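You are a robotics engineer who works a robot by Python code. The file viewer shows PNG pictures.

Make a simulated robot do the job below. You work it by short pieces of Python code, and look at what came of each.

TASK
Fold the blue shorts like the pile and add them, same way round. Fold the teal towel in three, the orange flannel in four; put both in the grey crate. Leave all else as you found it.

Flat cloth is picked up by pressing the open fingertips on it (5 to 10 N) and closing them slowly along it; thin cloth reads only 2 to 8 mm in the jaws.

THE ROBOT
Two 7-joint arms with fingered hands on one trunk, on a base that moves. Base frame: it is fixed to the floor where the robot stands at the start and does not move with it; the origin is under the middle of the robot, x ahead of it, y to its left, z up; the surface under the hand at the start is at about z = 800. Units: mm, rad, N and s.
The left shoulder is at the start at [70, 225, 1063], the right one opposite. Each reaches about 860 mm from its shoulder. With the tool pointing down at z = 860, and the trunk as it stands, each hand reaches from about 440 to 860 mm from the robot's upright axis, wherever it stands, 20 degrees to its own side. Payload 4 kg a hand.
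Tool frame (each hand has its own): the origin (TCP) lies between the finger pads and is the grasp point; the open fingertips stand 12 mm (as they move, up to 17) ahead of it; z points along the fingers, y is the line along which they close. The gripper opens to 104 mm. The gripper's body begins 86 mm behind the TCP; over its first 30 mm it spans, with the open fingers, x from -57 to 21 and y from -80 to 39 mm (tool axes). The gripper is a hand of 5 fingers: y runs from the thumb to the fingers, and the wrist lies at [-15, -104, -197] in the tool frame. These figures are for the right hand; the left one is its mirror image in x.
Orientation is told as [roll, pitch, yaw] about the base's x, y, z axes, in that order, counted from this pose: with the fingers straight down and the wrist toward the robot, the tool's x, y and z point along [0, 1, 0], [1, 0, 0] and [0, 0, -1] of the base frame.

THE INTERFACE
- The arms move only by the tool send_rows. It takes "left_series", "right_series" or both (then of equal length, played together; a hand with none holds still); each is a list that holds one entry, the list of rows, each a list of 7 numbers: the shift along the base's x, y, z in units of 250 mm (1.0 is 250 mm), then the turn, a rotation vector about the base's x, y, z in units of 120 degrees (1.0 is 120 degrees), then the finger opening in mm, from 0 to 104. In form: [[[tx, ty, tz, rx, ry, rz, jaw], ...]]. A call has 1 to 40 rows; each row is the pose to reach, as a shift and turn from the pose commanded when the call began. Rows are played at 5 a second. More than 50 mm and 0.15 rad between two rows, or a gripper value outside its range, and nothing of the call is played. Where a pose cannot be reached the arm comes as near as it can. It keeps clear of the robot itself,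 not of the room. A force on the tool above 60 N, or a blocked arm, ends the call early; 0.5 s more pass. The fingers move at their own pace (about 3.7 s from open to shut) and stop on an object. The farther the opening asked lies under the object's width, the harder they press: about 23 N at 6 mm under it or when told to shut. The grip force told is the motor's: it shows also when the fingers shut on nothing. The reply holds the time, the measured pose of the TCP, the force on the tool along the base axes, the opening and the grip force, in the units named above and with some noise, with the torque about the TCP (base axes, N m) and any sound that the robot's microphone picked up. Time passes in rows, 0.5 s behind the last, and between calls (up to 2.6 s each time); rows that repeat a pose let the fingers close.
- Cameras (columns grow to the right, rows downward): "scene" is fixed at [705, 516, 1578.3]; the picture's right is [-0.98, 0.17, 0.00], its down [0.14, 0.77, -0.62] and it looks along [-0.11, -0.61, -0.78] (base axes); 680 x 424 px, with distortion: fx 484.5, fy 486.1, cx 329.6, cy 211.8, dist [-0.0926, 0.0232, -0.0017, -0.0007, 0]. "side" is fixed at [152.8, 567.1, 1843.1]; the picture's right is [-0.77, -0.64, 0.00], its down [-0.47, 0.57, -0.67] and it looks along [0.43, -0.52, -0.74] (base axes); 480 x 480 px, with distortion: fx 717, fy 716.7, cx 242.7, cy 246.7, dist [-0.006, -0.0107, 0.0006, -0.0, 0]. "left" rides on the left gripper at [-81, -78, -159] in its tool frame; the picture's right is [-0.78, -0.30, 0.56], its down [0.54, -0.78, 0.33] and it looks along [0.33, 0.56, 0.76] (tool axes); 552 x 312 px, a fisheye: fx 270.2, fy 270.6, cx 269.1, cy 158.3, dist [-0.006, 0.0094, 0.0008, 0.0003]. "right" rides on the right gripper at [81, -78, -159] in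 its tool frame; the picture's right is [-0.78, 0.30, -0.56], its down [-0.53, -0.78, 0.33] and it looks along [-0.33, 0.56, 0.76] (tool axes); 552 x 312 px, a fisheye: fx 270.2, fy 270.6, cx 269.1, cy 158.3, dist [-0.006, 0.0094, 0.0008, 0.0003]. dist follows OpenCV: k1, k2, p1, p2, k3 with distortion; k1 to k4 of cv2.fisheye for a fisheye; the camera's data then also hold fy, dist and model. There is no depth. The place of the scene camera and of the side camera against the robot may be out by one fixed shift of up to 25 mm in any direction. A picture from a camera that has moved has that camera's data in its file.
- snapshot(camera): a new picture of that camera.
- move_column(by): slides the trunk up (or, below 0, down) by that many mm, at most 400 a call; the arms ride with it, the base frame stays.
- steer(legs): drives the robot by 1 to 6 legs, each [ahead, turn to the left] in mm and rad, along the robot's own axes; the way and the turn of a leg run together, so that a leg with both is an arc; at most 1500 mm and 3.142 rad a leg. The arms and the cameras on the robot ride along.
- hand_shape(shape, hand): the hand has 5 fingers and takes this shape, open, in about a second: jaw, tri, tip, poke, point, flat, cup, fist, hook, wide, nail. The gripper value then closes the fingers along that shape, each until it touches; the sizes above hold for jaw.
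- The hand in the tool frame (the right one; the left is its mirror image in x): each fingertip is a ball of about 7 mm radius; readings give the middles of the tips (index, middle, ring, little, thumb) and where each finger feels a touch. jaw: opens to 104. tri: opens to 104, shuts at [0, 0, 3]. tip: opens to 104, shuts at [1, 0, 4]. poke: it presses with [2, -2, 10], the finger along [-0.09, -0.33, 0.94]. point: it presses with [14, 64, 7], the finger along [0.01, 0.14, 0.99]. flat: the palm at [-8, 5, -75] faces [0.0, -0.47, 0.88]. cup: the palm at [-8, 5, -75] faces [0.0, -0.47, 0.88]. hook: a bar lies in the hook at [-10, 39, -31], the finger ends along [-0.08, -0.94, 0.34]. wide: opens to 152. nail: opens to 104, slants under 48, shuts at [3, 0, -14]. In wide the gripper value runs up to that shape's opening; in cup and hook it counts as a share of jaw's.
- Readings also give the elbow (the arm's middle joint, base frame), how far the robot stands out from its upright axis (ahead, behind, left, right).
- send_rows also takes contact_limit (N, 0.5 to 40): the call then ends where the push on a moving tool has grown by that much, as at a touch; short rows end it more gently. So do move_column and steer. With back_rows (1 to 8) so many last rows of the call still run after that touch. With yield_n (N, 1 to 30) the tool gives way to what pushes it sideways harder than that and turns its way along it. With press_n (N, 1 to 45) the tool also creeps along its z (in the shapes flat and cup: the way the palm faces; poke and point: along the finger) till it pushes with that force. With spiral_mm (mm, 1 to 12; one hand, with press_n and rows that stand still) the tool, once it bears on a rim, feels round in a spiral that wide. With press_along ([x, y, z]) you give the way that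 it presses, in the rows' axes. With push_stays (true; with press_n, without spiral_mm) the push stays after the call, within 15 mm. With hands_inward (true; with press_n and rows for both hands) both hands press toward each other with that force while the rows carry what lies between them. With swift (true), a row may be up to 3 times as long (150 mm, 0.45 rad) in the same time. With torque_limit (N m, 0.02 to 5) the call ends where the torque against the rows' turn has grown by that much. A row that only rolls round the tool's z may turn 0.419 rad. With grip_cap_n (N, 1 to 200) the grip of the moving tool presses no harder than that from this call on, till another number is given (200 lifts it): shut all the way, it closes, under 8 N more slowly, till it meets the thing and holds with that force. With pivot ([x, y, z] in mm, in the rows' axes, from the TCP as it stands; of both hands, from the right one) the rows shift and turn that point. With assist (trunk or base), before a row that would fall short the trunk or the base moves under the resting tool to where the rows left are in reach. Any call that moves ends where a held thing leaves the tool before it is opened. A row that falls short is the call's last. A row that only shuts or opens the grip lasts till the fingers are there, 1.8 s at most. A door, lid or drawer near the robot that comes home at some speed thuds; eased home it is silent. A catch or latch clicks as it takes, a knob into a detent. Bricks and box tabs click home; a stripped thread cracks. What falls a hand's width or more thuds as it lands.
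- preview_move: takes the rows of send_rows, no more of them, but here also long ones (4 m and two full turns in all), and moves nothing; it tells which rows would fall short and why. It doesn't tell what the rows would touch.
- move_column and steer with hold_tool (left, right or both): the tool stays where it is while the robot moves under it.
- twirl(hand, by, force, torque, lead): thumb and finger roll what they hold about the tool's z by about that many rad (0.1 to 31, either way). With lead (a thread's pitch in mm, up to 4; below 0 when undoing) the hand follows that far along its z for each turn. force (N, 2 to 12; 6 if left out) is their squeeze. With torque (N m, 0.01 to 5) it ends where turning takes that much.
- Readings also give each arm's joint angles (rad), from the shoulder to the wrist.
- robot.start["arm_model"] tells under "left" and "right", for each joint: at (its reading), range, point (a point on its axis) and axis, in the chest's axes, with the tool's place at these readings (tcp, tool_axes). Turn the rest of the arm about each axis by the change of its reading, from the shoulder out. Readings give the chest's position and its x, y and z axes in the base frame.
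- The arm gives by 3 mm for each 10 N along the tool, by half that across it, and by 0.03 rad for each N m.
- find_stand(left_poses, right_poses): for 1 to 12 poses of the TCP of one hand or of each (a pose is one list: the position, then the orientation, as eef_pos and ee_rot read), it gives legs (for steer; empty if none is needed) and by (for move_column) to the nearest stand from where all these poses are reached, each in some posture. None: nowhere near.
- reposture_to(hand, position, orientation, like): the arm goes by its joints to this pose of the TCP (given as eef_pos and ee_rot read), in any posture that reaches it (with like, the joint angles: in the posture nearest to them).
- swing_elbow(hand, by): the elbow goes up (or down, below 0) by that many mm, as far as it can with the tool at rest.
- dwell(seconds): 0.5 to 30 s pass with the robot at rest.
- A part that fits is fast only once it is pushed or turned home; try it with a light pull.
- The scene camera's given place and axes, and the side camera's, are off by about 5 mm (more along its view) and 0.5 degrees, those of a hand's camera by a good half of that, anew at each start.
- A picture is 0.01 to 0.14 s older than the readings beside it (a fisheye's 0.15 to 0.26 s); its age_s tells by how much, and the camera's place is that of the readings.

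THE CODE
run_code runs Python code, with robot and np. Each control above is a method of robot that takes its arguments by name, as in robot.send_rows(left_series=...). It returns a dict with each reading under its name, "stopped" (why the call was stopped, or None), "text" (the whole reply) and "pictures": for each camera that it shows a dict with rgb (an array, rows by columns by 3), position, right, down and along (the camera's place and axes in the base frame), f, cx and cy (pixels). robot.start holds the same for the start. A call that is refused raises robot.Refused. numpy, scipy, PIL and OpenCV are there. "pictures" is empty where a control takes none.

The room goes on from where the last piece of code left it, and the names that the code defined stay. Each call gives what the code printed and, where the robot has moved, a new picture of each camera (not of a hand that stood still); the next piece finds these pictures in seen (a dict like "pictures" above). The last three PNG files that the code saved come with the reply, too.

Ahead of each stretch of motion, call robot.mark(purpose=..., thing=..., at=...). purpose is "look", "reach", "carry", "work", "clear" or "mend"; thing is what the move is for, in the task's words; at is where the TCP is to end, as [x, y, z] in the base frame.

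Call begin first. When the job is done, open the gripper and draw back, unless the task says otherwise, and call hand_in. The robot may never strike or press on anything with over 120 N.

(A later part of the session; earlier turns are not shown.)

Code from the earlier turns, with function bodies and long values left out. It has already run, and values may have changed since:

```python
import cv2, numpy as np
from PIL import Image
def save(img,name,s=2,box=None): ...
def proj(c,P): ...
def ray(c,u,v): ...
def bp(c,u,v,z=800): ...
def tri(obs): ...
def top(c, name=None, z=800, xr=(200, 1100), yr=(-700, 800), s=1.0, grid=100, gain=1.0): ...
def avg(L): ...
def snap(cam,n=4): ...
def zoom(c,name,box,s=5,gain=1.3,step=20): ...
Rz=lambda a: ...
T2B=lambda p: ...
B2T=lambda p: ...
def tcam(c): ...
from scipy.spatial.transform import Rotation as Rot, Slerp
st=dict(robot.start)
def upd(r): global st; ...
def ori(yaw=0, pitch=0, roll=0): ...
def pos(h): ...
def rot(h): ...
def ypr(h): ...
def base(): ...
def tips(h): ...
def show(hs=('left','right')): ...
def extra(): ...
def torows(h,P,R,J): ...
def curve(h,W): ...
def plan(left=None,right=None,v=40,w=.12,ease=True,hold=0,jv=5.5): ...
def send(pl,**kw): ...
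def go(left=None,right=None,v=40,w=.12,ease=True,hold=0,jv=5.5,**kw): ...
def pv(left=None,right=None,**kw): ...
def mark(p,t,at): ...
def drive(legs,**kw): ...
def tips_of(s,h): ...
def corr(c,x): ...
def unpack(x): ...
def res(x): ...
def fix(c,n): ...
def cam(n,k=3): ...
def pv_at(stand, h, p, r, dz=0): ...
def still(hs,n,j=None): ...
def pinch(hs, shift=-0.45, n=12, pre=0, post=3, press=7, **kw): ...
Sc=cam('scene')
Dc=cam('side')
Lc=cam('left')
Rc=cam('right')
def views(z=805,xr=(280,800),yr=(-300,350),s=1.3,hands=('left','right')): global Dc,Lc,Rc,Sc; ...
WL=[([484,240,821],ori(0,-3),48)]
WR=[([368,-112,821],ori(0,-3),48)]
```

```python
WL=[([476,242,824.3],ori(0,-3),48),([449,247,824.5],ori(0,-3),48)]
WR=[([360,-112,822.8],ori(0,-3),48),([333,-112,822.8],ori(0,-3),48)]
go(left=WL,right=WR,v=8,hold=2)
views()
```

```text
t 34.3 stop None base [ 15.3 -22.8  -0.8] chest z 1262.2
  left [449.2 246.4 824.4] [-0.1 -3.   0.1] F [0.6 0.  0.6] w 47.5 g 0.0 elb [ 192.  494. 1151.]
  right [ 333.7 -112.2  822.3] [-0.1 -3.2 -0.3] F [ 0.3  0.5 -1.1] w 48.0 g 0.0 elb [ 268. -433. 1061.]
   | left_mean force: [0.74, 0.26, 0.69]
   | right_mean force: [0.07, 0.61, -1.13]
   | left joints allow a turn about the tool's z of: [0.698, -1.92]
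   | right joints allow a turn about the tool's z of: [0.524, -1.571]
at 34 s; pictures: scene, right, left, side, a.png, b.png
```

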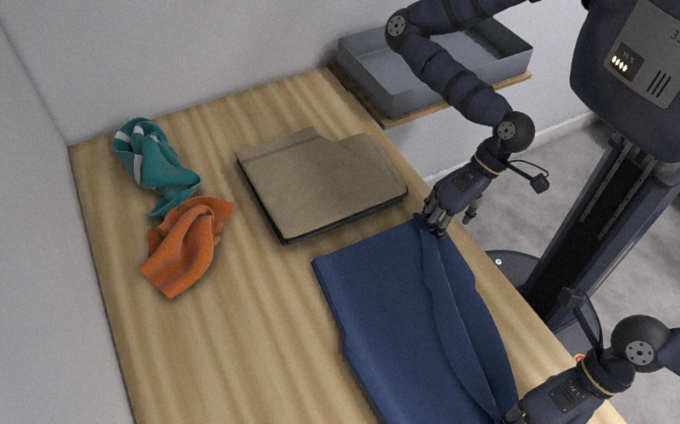

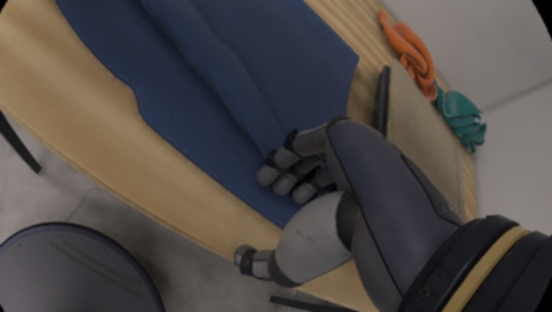

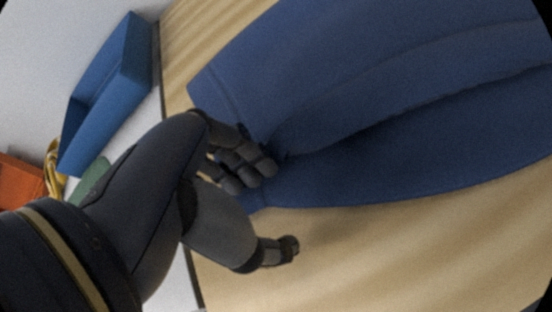

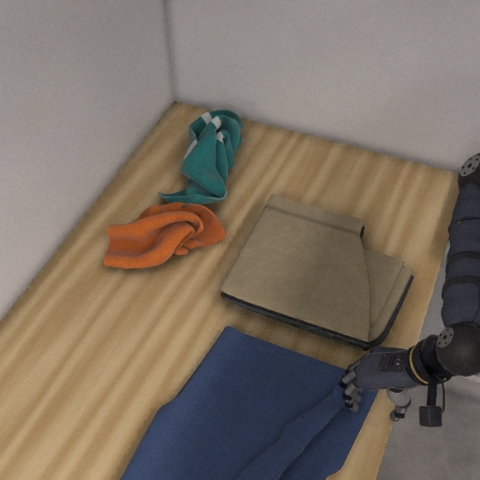

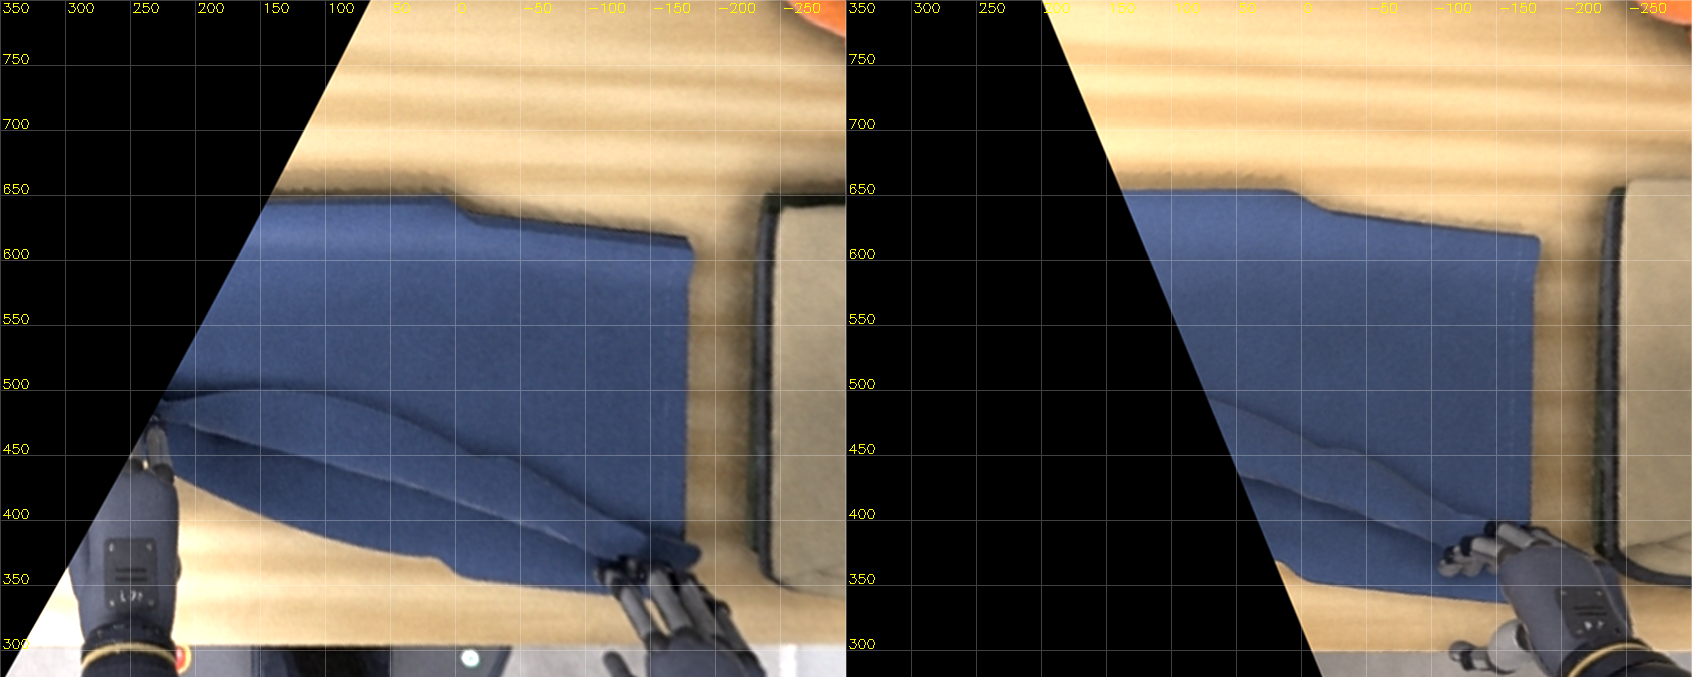

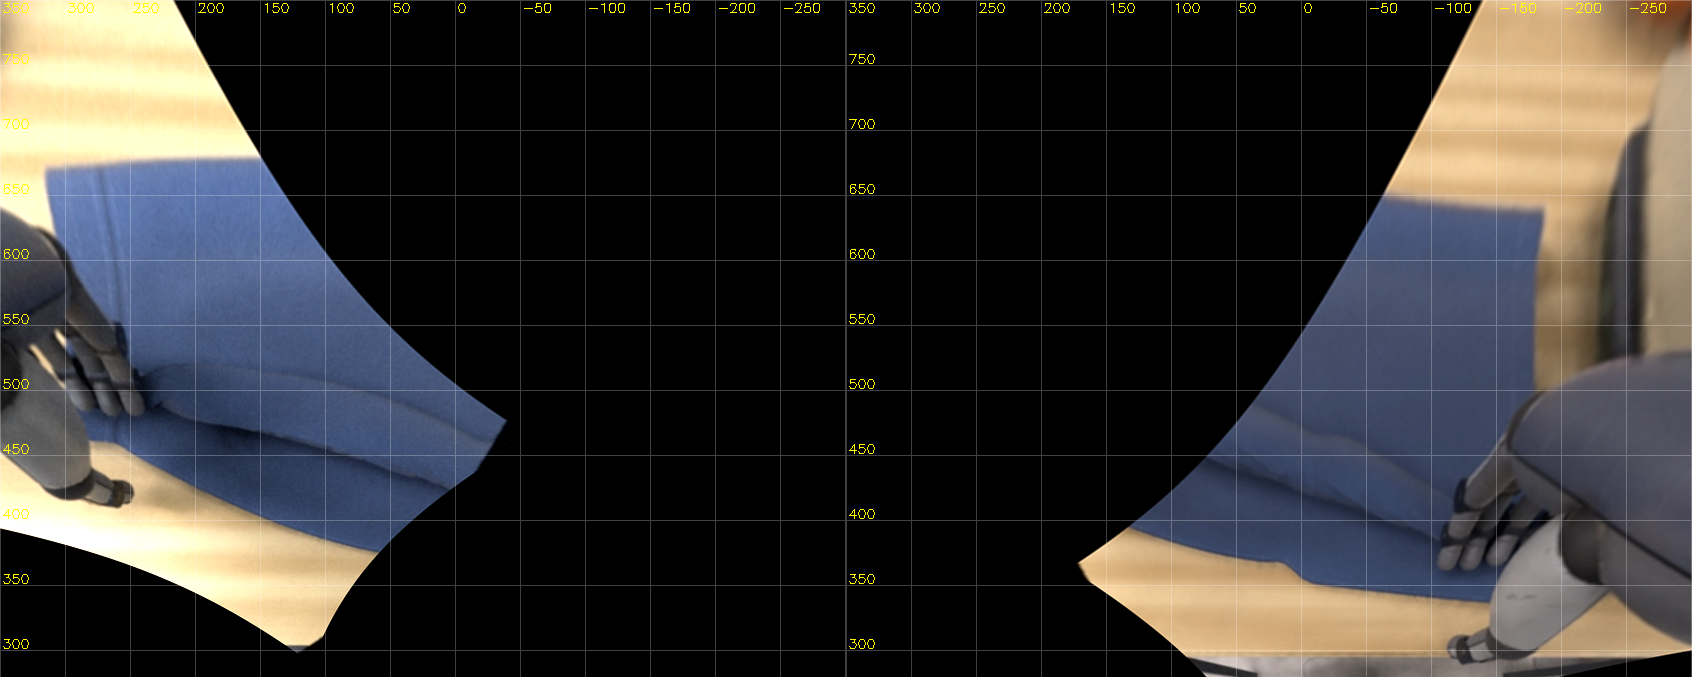

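```python
WL=[([435,249,822.5],ori(0,-3),48),([410,253,821.5],ori(0,-3),48)]
WR=[([322,-112,820.5],ori(0,-3),48),([300,-112,819.5],ori(0,-3),48)]
pv(left=WL,right=WR,v=8)
go(left=WL,right=WR,v=8,hold=1)
views()
```

```text
7 rows: every row is in reach
left fingertips at the last pose, as now bent (base frame): [[349.0, 365.0, 815.0], [344.0, 381.0, 815.0], [340.0, 397.0, 819.0], [338.0, 413.0, 831.0], [287.0, 352.0, 820.0]]
right fingertips at the last pose, as now bent (base frame): [[347.0, -5.0, 814.0], [352.0, -21.0, 814.0], [358.0, -37.0, 818.0], [364.0, -51.0, 830.0], [288.0, -29.0, 818.0]]
t 36.0 stop None base [ 15.4 -22.8  -0.8] chest z 1263.0
  left [409.5 253.7 821.1] [-0.1 -3.   0.1] F [1.2 0.7 0.1] w 47.5 g 0.1 elb [ 169.  505. 1161.]
  right [ 299.6 -111.8  819.4] [-0.2 -3.   0.1] F [ 0.4  0.2 -0.5] w 48.0 g 0.1 elb [ 257. -432. 1051.]
   | left joints allow a turn about the tool's z of: [0.698, -1.92]
   | right joints allow a turn about the tool's z of: [0.524, -1.571]
at 36 s; pictures: scene, right, left, side, a.png, b.png
```

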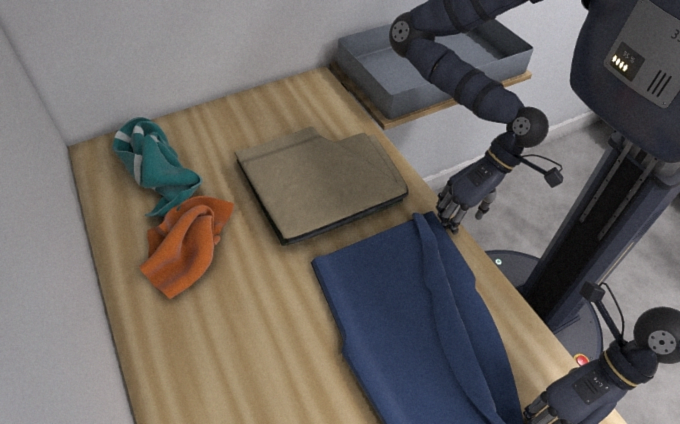

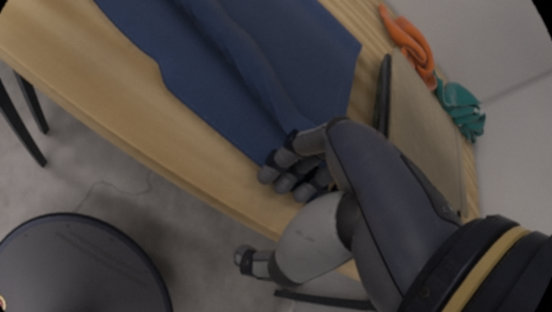

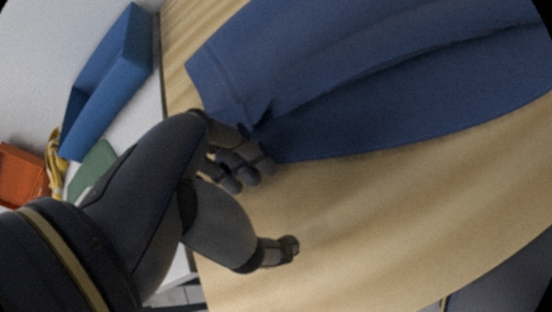

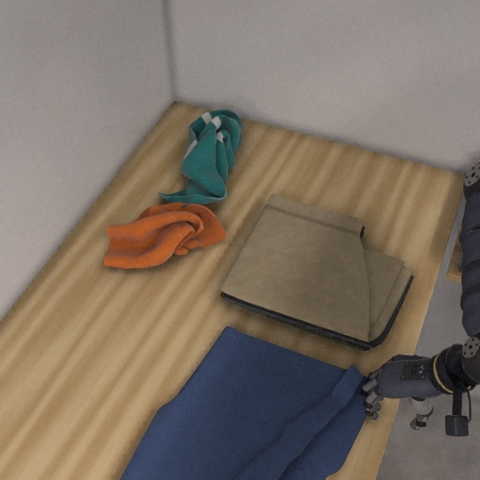

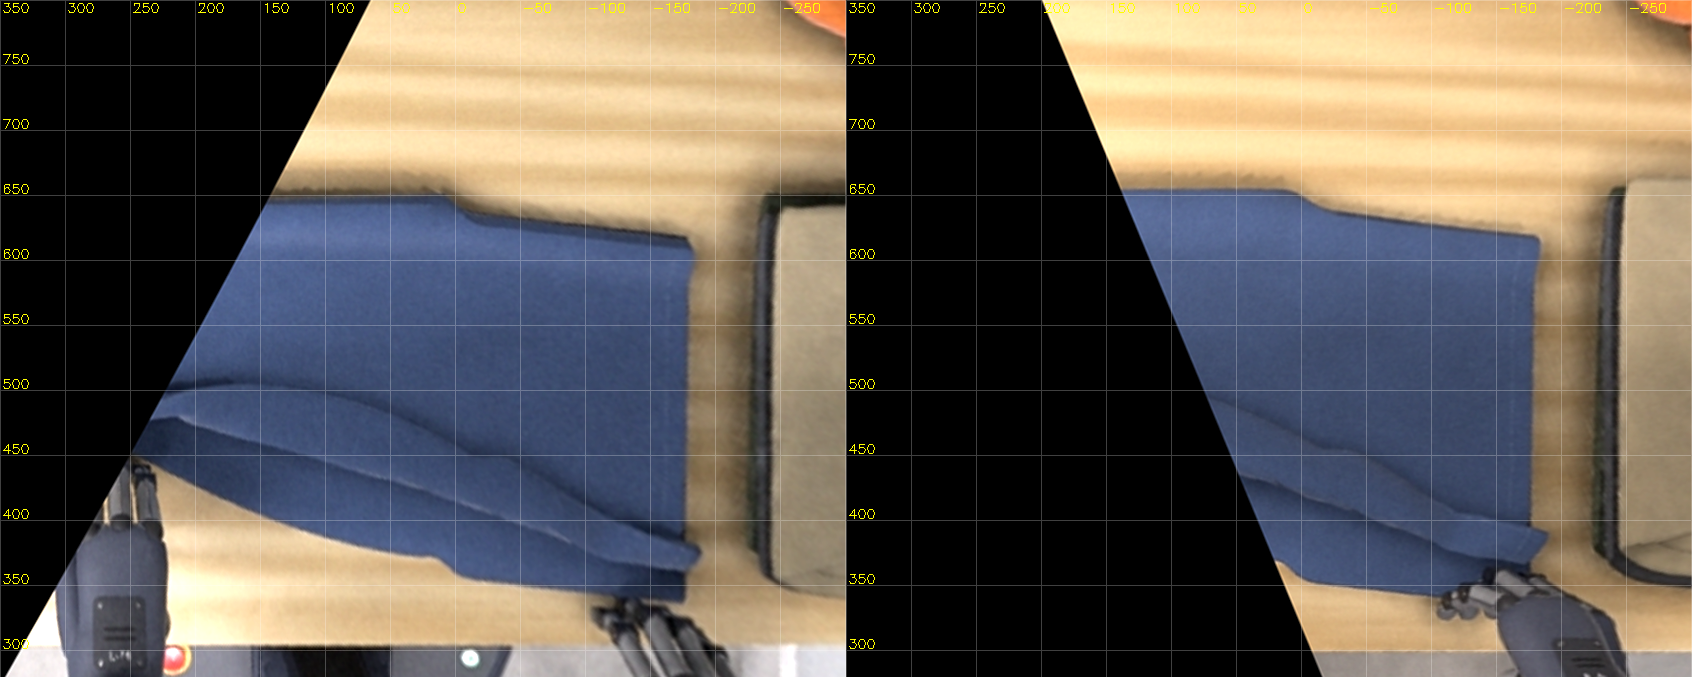

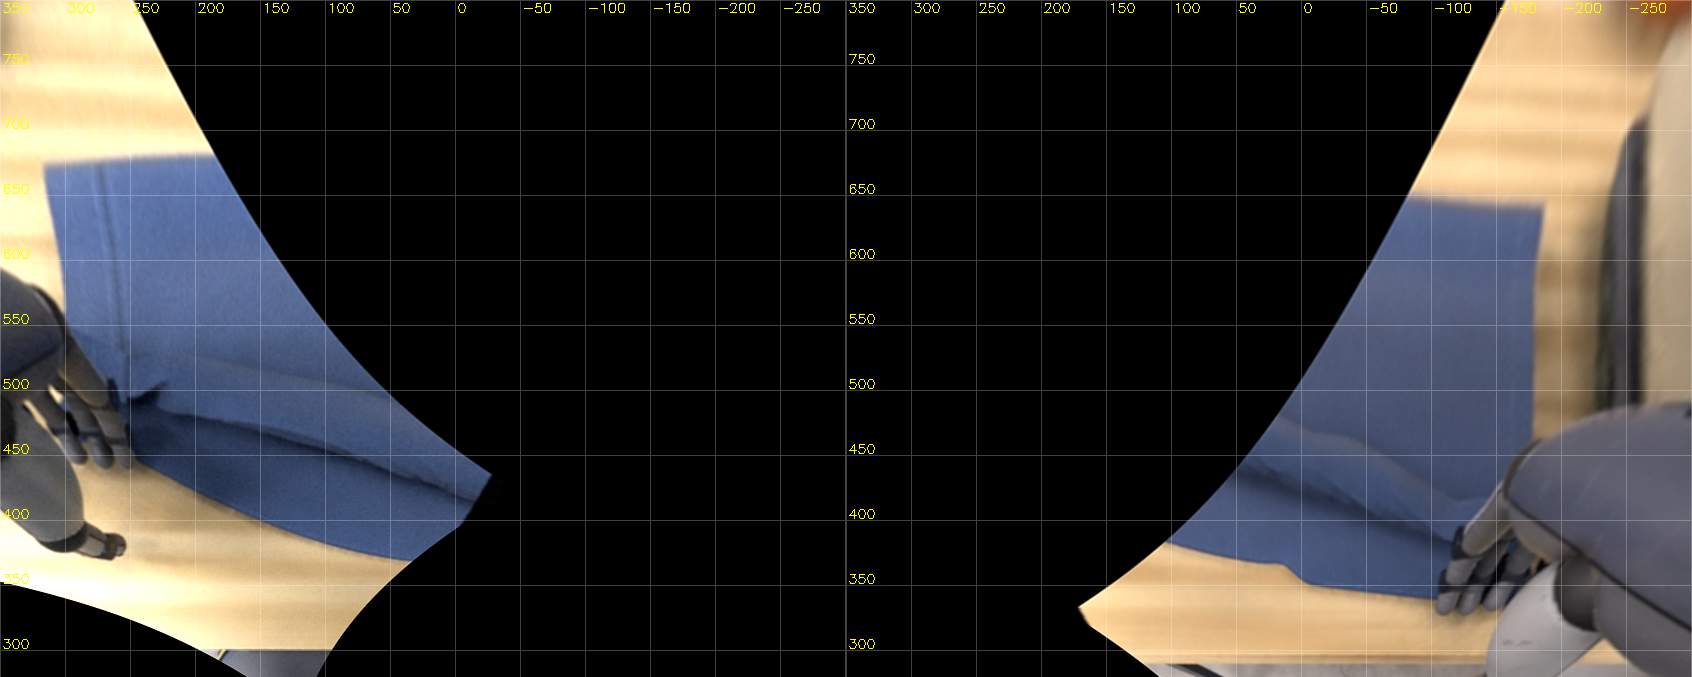

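```python
Lc=cam('left',6);Rc=cam('right',6);Sc=cam('scene',6);Dc=cam('side',6)
def enh(c,name,box,s,lo=1,hi=99,step=20):
    a=c['rgb'][box[1]:box[3],box[0]:box[2]].astype(float);g=a.mean(2);l,h=np.percentile(g,[lo,hi])
    d=dict(c);d['rgb']=np.clip((c['rgb'].astype(float)-l*.9)/(h-l*.9)*230,0,255).astype(np.uint8);return zoom(d,name,box,s,1,step)
enh(Lc,'a.png',(180,20,440,190),6,2,70);enh(Sc,'b.png',(300,195,540,424),5.5,2,65);enh(Dc,'c.png',(140,310,400,480),6,2,60);
```

```text
at 36 s; pictures: a.png, b.png, c.png
```

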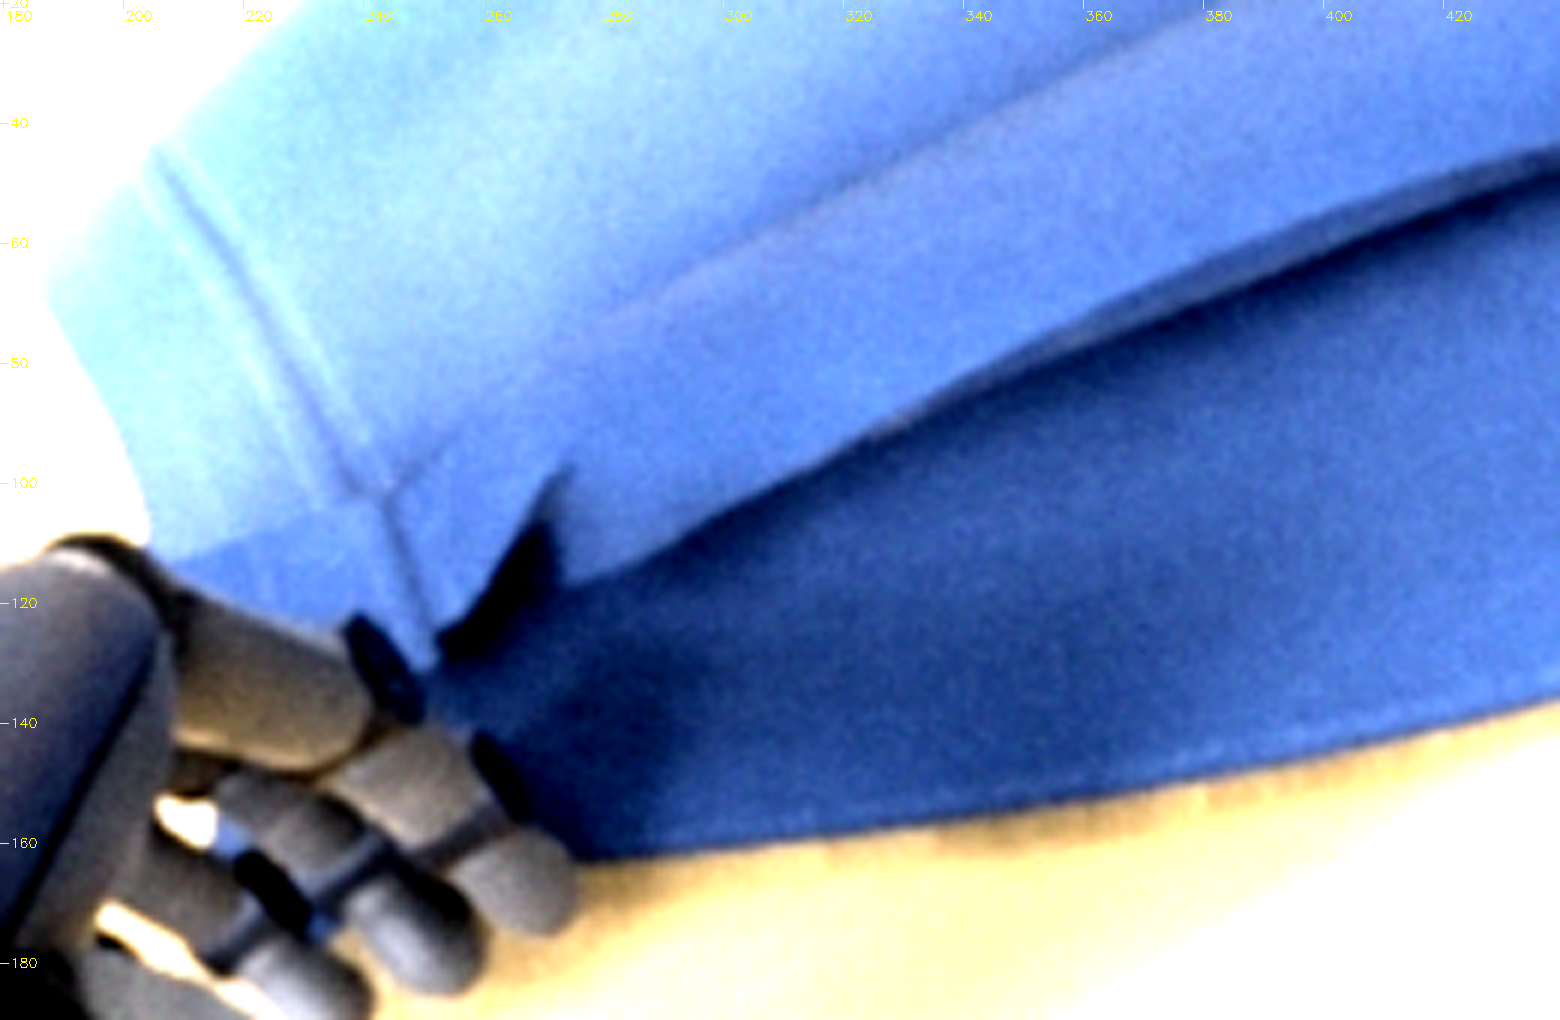

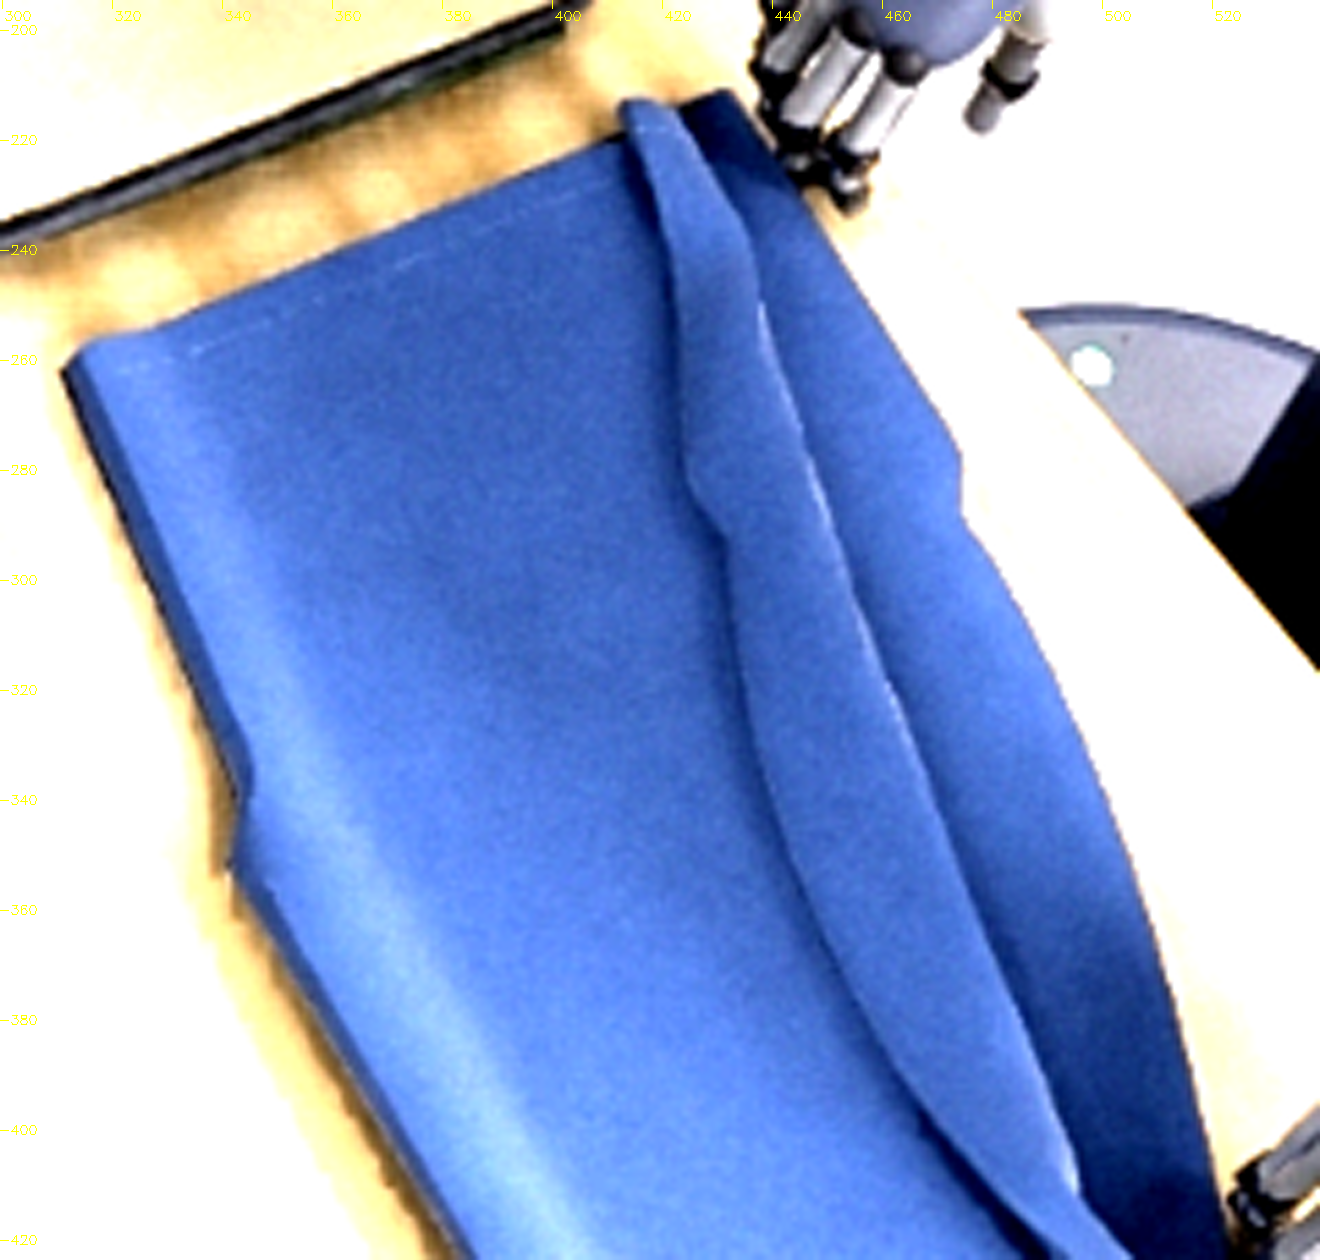

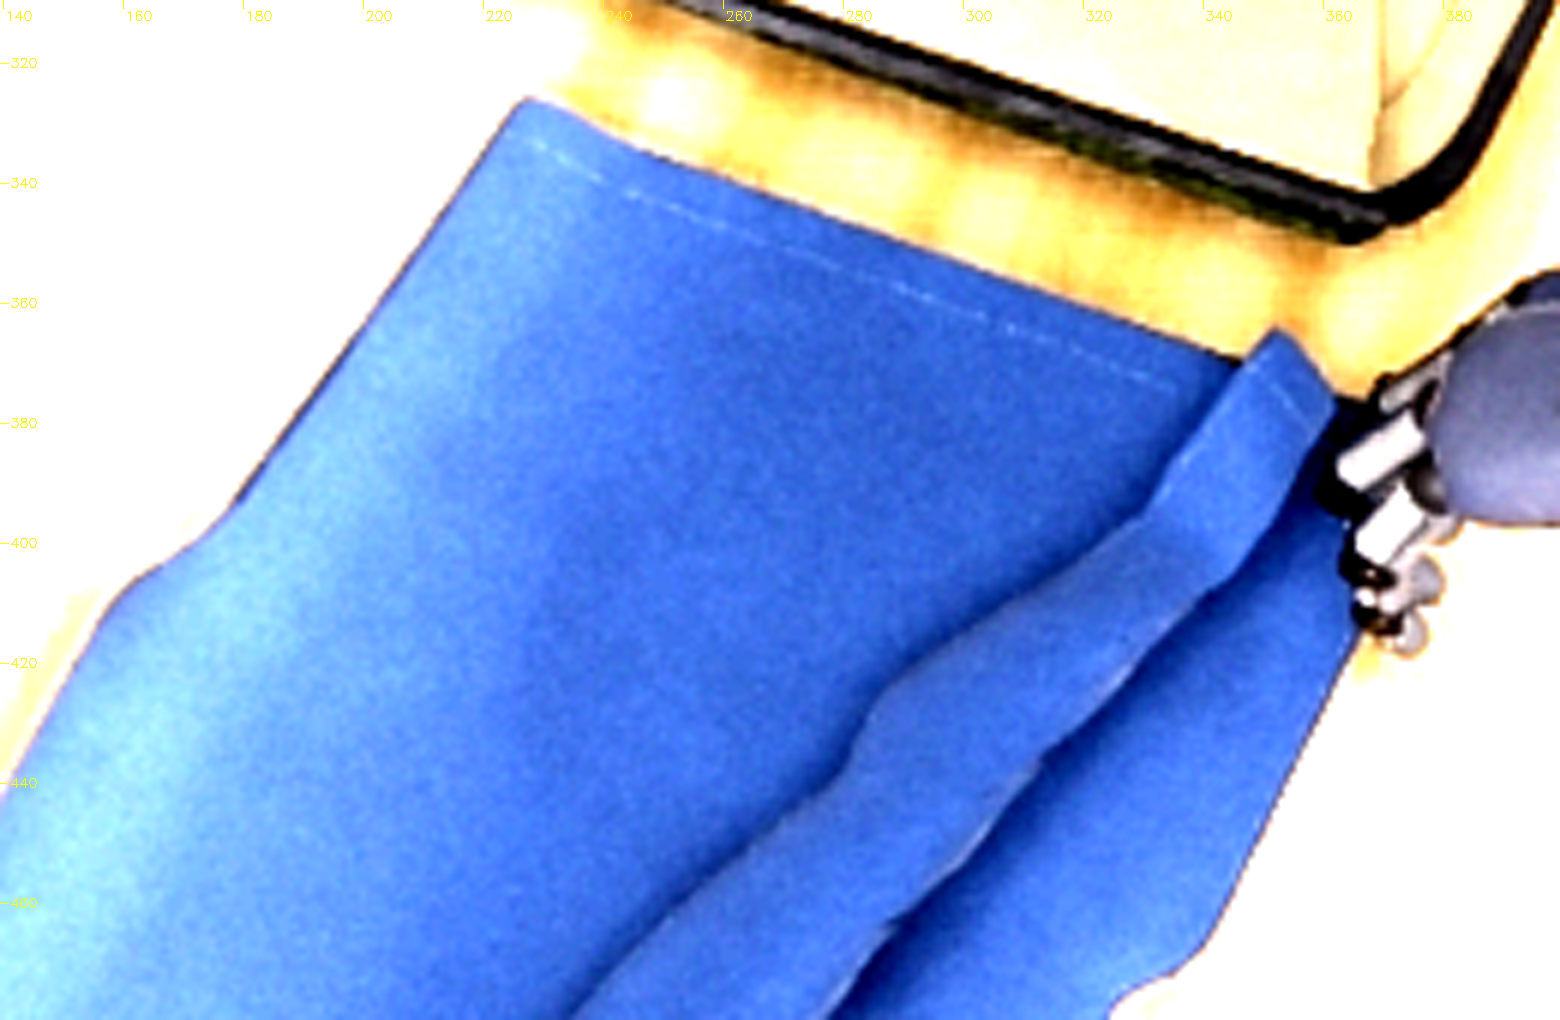

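```python
for k,a,b in [('hem corner',(413,213.3),(351.5,364)),('notch',(425,281),(285,425)),('notch2',(431,292),(280,437)),('kink',(421,238),(330,395)),('inner corner',(314,257),(227,326)),('crease end',(422,214),(361,376))]:
    print(k,tri([(Sc,*a),(Dc,*b)]))
print(tri([(Lc,243,103),(Lc,243,103.01)]) if 0 else [bp(Lc,243,103,z).round(0) for z in (810,815,820,825)])
print([bp(Lc,252,126,z).round(0) for z in (810,815,820)],[bp(Lc,186,67,z).round(0) for z in (803,810,815,820)])
```

```text
hem corner (array([ 388.96349816, -174.69878348,  827.46734661]), [0.6269989994450192, 0.6269989994448656])
notch (array([453.20606021, -33.8516608 , 820.26532399]), [0.8224129843677359, 0.822412984367711])
notch2 (array([453.9925563 , -12.59201334, 815.94857519]), [0.36154507172734746, 0.36154507172738704])
kink (array([ 404.82650022, -116.7358399 ,  817.11290902]), [3.721482274606403, 3.7214822746063527])
inner corner (array([ 611.59357714, -172.65807517,  821.99543132]), [1.498053616388938, 1.4980536163889817])
crease end (array([ 368.54912563, -168.18983947,  817.00434425]), [1.8564800865824167, 1.8564800865824598])
[array([521., 250., 810.]), array([516., 248., 815.]), array([511., 246., 820.]), array([505., 244., 825.])]
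[array([490., 251., 810.]), array([486., 248., 815.]), array([482., 246., 820.])] [array([664., 315., 803.]), array([651., 309., 810.]), array([642., 306., 815.]), array([633., 302., 820.])]
at 36 s; pictures: none, as the robot has not moved
```

```python
o=ori(0,-8)
WL=[([430,258,850],o,48),([490,265,850],o,48),([505,265,825],o,48)]
WR=[([315,-120,852],o,48),([378,-145,852],o,48),([392,-145,825],o,48)]
mark('mend','blue shorts',WR[-1][0]);go(left=WL,right=WR,v=25)
print(tips('left').round(1),tips('right').round(1))
WL=[([430,265,825],o,48)];WR=[([320,-145,825],o,48)]
mark('mend','blue shorts',WR[-1][0]);go(left=WL,right=WR,v=10)
views()
```

```text
t 38.0 stop None base [ 15.3 -22.8  -0.8] chest z 1263.1
  left [505.4 264.4 825.1] [ 0.3 -8.2  0.1] F [-0.6 -0.3  1. ] w 47.3 g 0.2 elb [ 224.  480. 1151.]
  right [ 392.2 -145.9  824.9] [ 0.3 -7.8 -0.1] F [-0.8  0.6  0.3] w 48.0 g 0.1 elb [ 272. -463. 1097.]
   | left joints allow a turn about the tool's z of: [3.316, -2.443]
   | right joints allow a turn about the tool's z of: [1.571, -1.222]
[[535.  258.5 817.2]
 [535.4 275.2 817. ]
 [536.4 291.6 820.3]
 [541.6 307.8 833. ]
 [474.  264.  826.9]] [[ 422.1 -139.7  816. ]
 [ 422.2 -157.   816.7]
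 [ 423.8 -173.9  821.4]
 [ 427.2 -189.1  832. ]
 [ 360.2 -146.4  826.6]]
t 40.3 stop None base [ 15.3 -22.8  -0.8] chest z 1263.9
  left [429.9 265.3 824.9] [ 0.3 -8.2  0.1] F [1.6 1.1 0.5] w 47.7 g 0.0 elb [ 183.  502. 1167.]
  right [ 319.9 -144.1  825.2] [ 0.2 -8.2  0.1] F [0.3 1.5 0. ] w 48.0 g 0.1 elb [ 249. -467. 1081.]
   | left joints allow a turn about the tool's z of: [0.524, -2.094]
   | right joints allow a turn about the tool's z of: [1.222, -1.396]
at 40 s; pictures: scene, right, left, side, a.png, b.png
```

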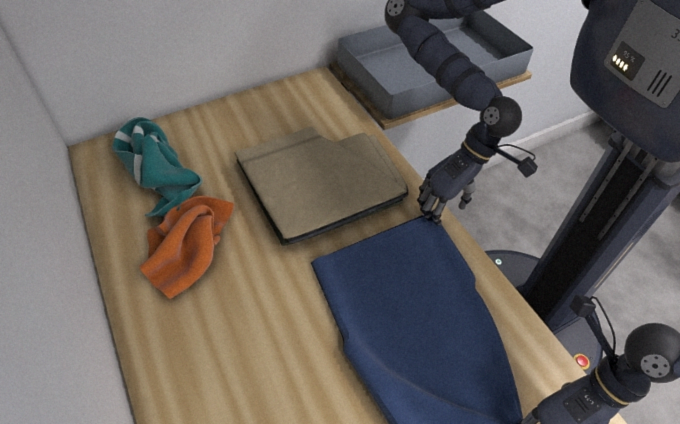

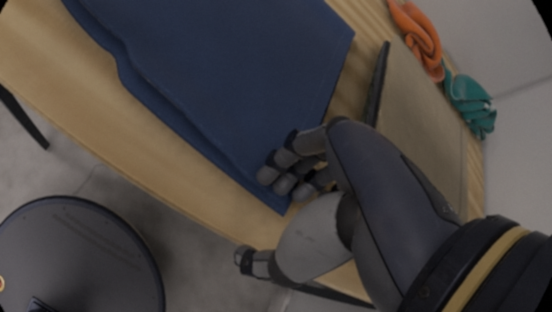

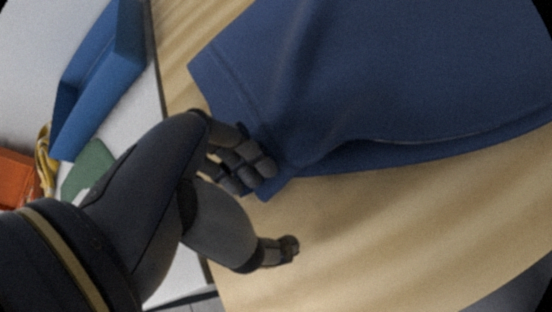

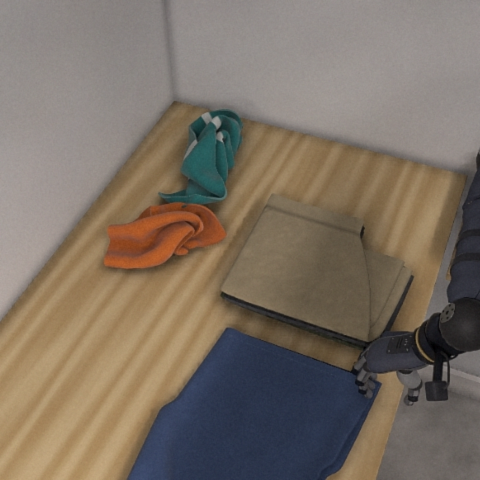

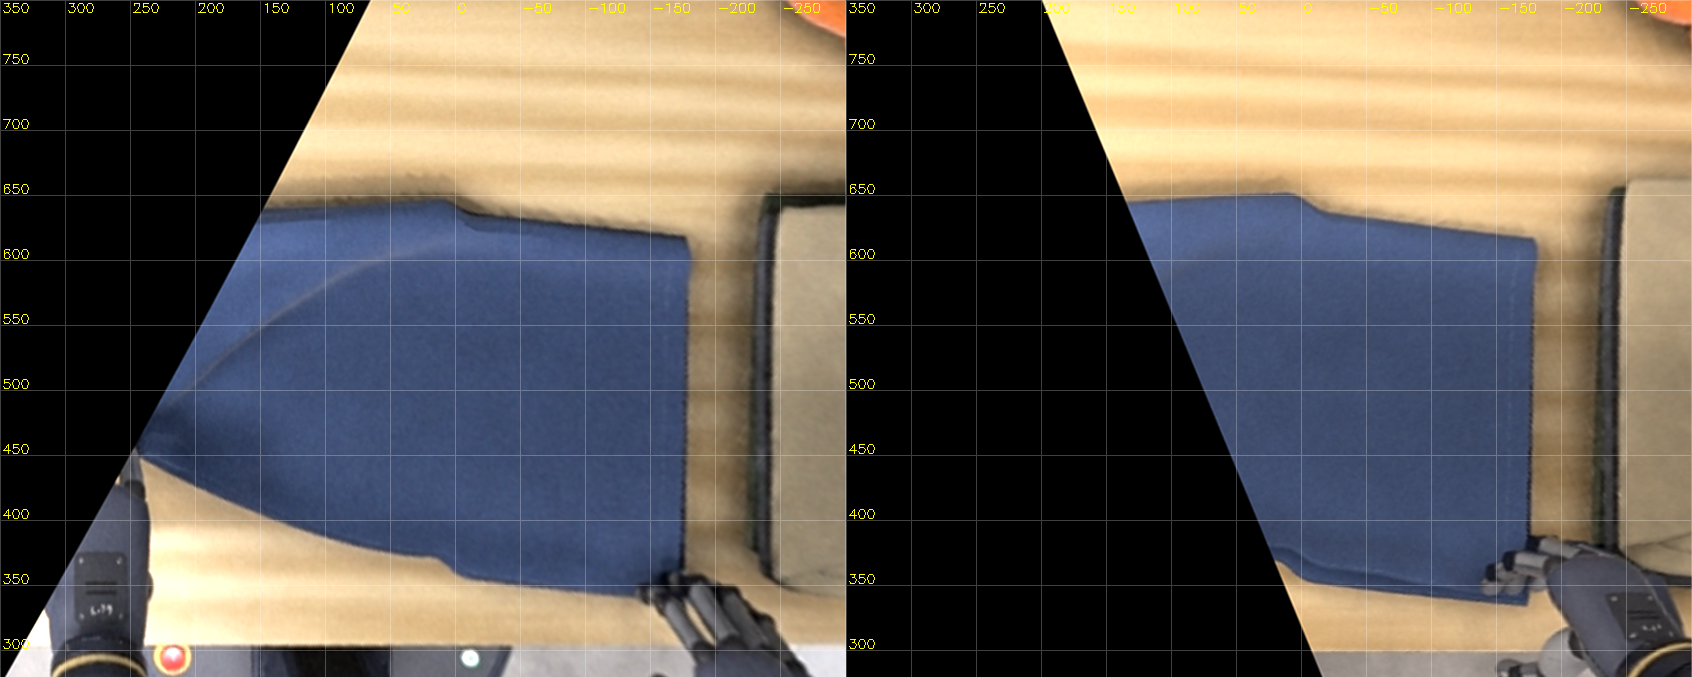

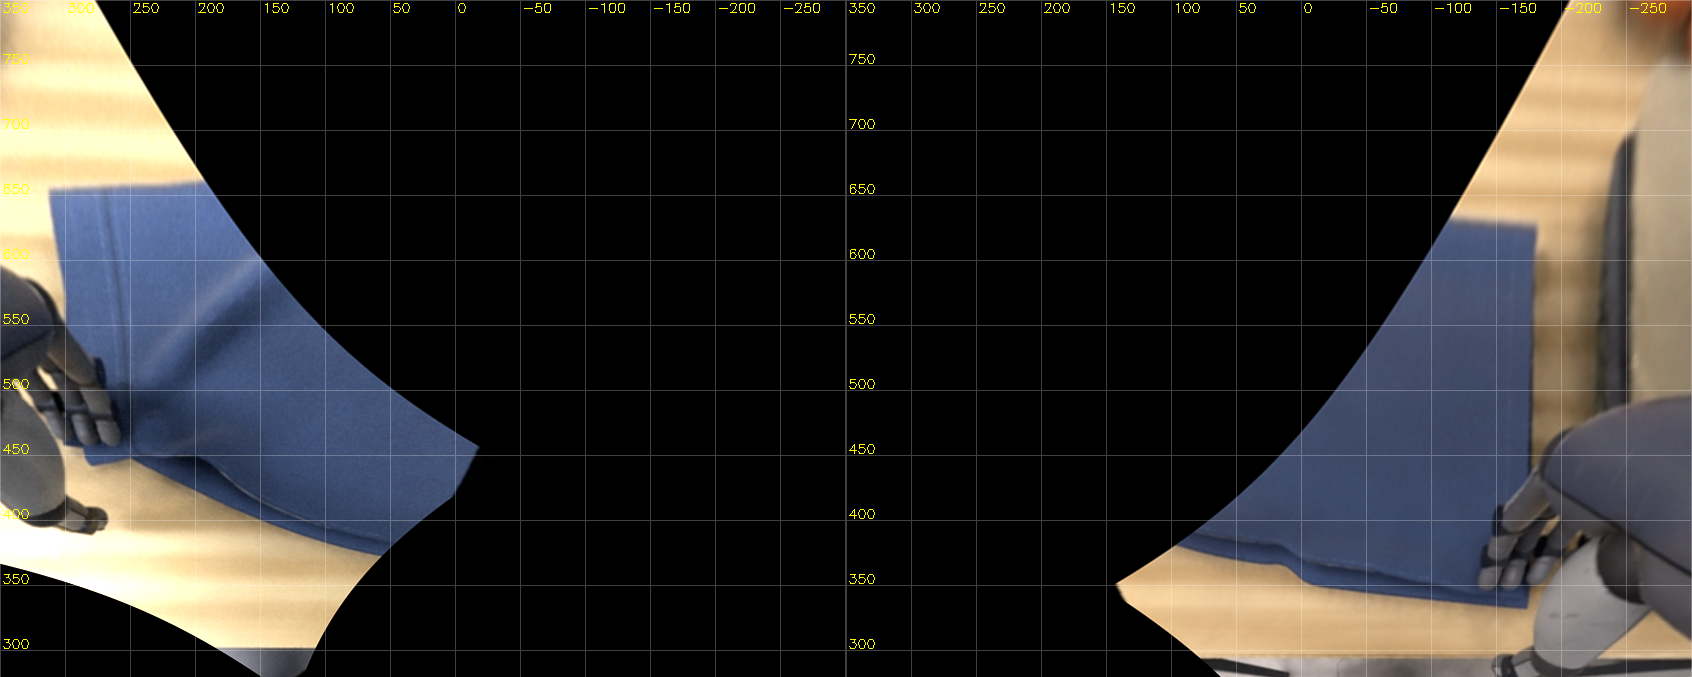

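```python
def pvs(stand,left=None,right=None,dz=0,full=False):
    b=base();Q=Rot.from_euler('z',b[2]-stand[2],degrees=True);pl={}
    for h,W in (('left',left),('right',right)):
        if W: pl[h+'_series']=[torows(h,[Q.apply(np.array(w[0],float)-[stand[0],stand[1],dz])+[b[0],b[1],0] for w in W],[Q*w[1] for w in W],[40]*len(W))]
    t=robot.preview_move(**pl)['text'];print(stand,dz,'|'.join(l[:330] for l in t.split('\n') if 'fingertips' not in l))
Lseq=[([570,-135,920],ori(-65)),([570,-135,818],ori(-90)),([570,-260,930],ori(-90)),([570,-390,850],ori(-90)),([600,-200,930],ori(-90)),([610,15,818],ori(-90)),([610,-230,1040],ori(-90,-10)),([610,-475,870],ori(-90,-20))]
Rseq=[([375,-250,920],ori(25)),([375,-135,818],ori(90)),([375,-260,930],ori(90)),([375,-390,850],ori(90)),([450,-200,930],ori(90)),([478,15,818],ori(90)),([478,-230,1040],ori(90,10)),([478,-475,870],ori(90,15))]
for s in [(92,-87,-40),(107,-100,-40),(110,-78,-30),(120,-120,-25)]:
    pvs(s,left=Lseq);pvs(s,right=Rseq)
```

```text
(92, -87, -40) 0 every row is in reach
(92, -87, -40) 0 right hand would fall short: row 6, 7, 8 (row 6: the arm would meet the robot's body; short by 70.0 mm and 0.0 rad; another posture of the arm reaches the last pose; with assist the robot looks for a place from which the rows are in reach)
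(107, -100, -40) 0 every row is in reach
(107, -100, -40) 0 right hand would fall short: row 6, 7, 8 (row 6: the arm would meet the robot's body; short by 72.0 mm and 0.0 rad; another posture of the arm reaches the last pose; with assist the robot looks for a place from which the rows are in reach)
(110, -78, -30) 0 left hand would fall short: row 8 (row 8: the arm is stretched; short by 16.0 mm and 0.017 rad; the last pose is in reach with the trunk moved by -100.0 mm; with assist the robot looks for a place from which the rows are in reach)
(110, -78, -30) 0 every row is in reach
(120, -120, -25) 0 every row is in reach
(120, -120, -25) 0 every row is in reach
at 40 s; pictures: scene, side
```

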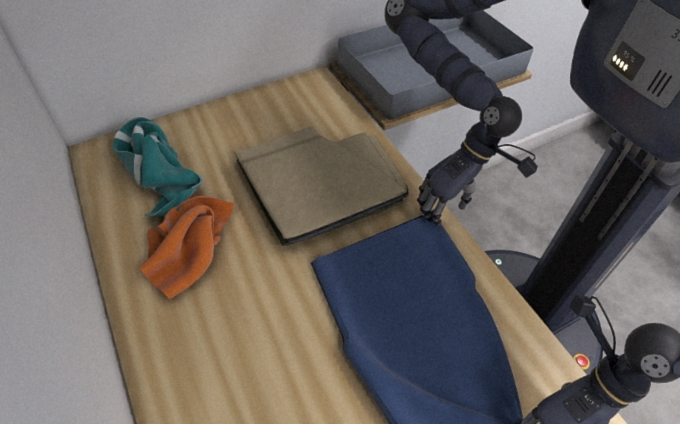

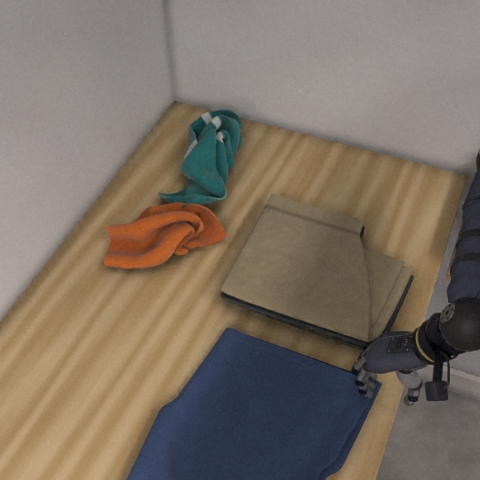

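```python
pvs((128,-88,-30),left=Lseq);pvs((128,-88,-30),right=Rseq)
o=ori(0,-8)
WL=[([441,265,825],o,48),([450,262,845],ori(-5,-5),48),([455,235,925],ori(-25,0),42)]
WR=[([320,-144,835],o,48),([323,-140,855],ori(8,-5),48),([335,-90,925],ori(45,0),42)]
pv(left=WL,right=WR,v=25)
mark('clear','blue shorts',WL[-1][0]);go(left=WL,right=WR,v=25)
views()
```

```text
(128, -88, -30) 0 every row is in reach
(128, -88, -30) 0 every row is in reach
10 rows: every row is in reach
left fingertips at the last pose, as now bent (base frame): [[396.0, 347.0, 921.0], [399.0, 364.0, 921.0], [402.0, 380.0, 925.0], [406.0, 395.0, 937.0], [335.0, 362.0, 922.0]]
right fingertips at the last pose, as now bent (base frame): [[356.0, 42.0, 921.0], [371.0, 34.0, 921.0], [386.0, 26.0, 925.0], [400.0, 20.0, 937.0], [331.0, -17.0, 922.0]]
t 42.8 stop None base [ 15.3 -22.8  -0.8] chest z 1262.4
  left [455.4 234.6 924.7] [-25.3   0.1  -0.1] F [ 0.2  0.7 -0.6] w 43.1 g 0.1 elb [ 170.  517. 1208.]
  right [334.8 -90.4 924.6] [44.6 -0.   0.1] F [-0.4 -0.9 -0.7] w 43.1 g 0.0 elb [ 288. -483. 1155.]
   | left joints allow a turn about the tool's z of: [3.665, -2.269]
   | right joints allow a turn about the tool's z of: [0.873, -4.363]
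at 43 s; pictures: scene, right, left, side, a.png, b.png
```

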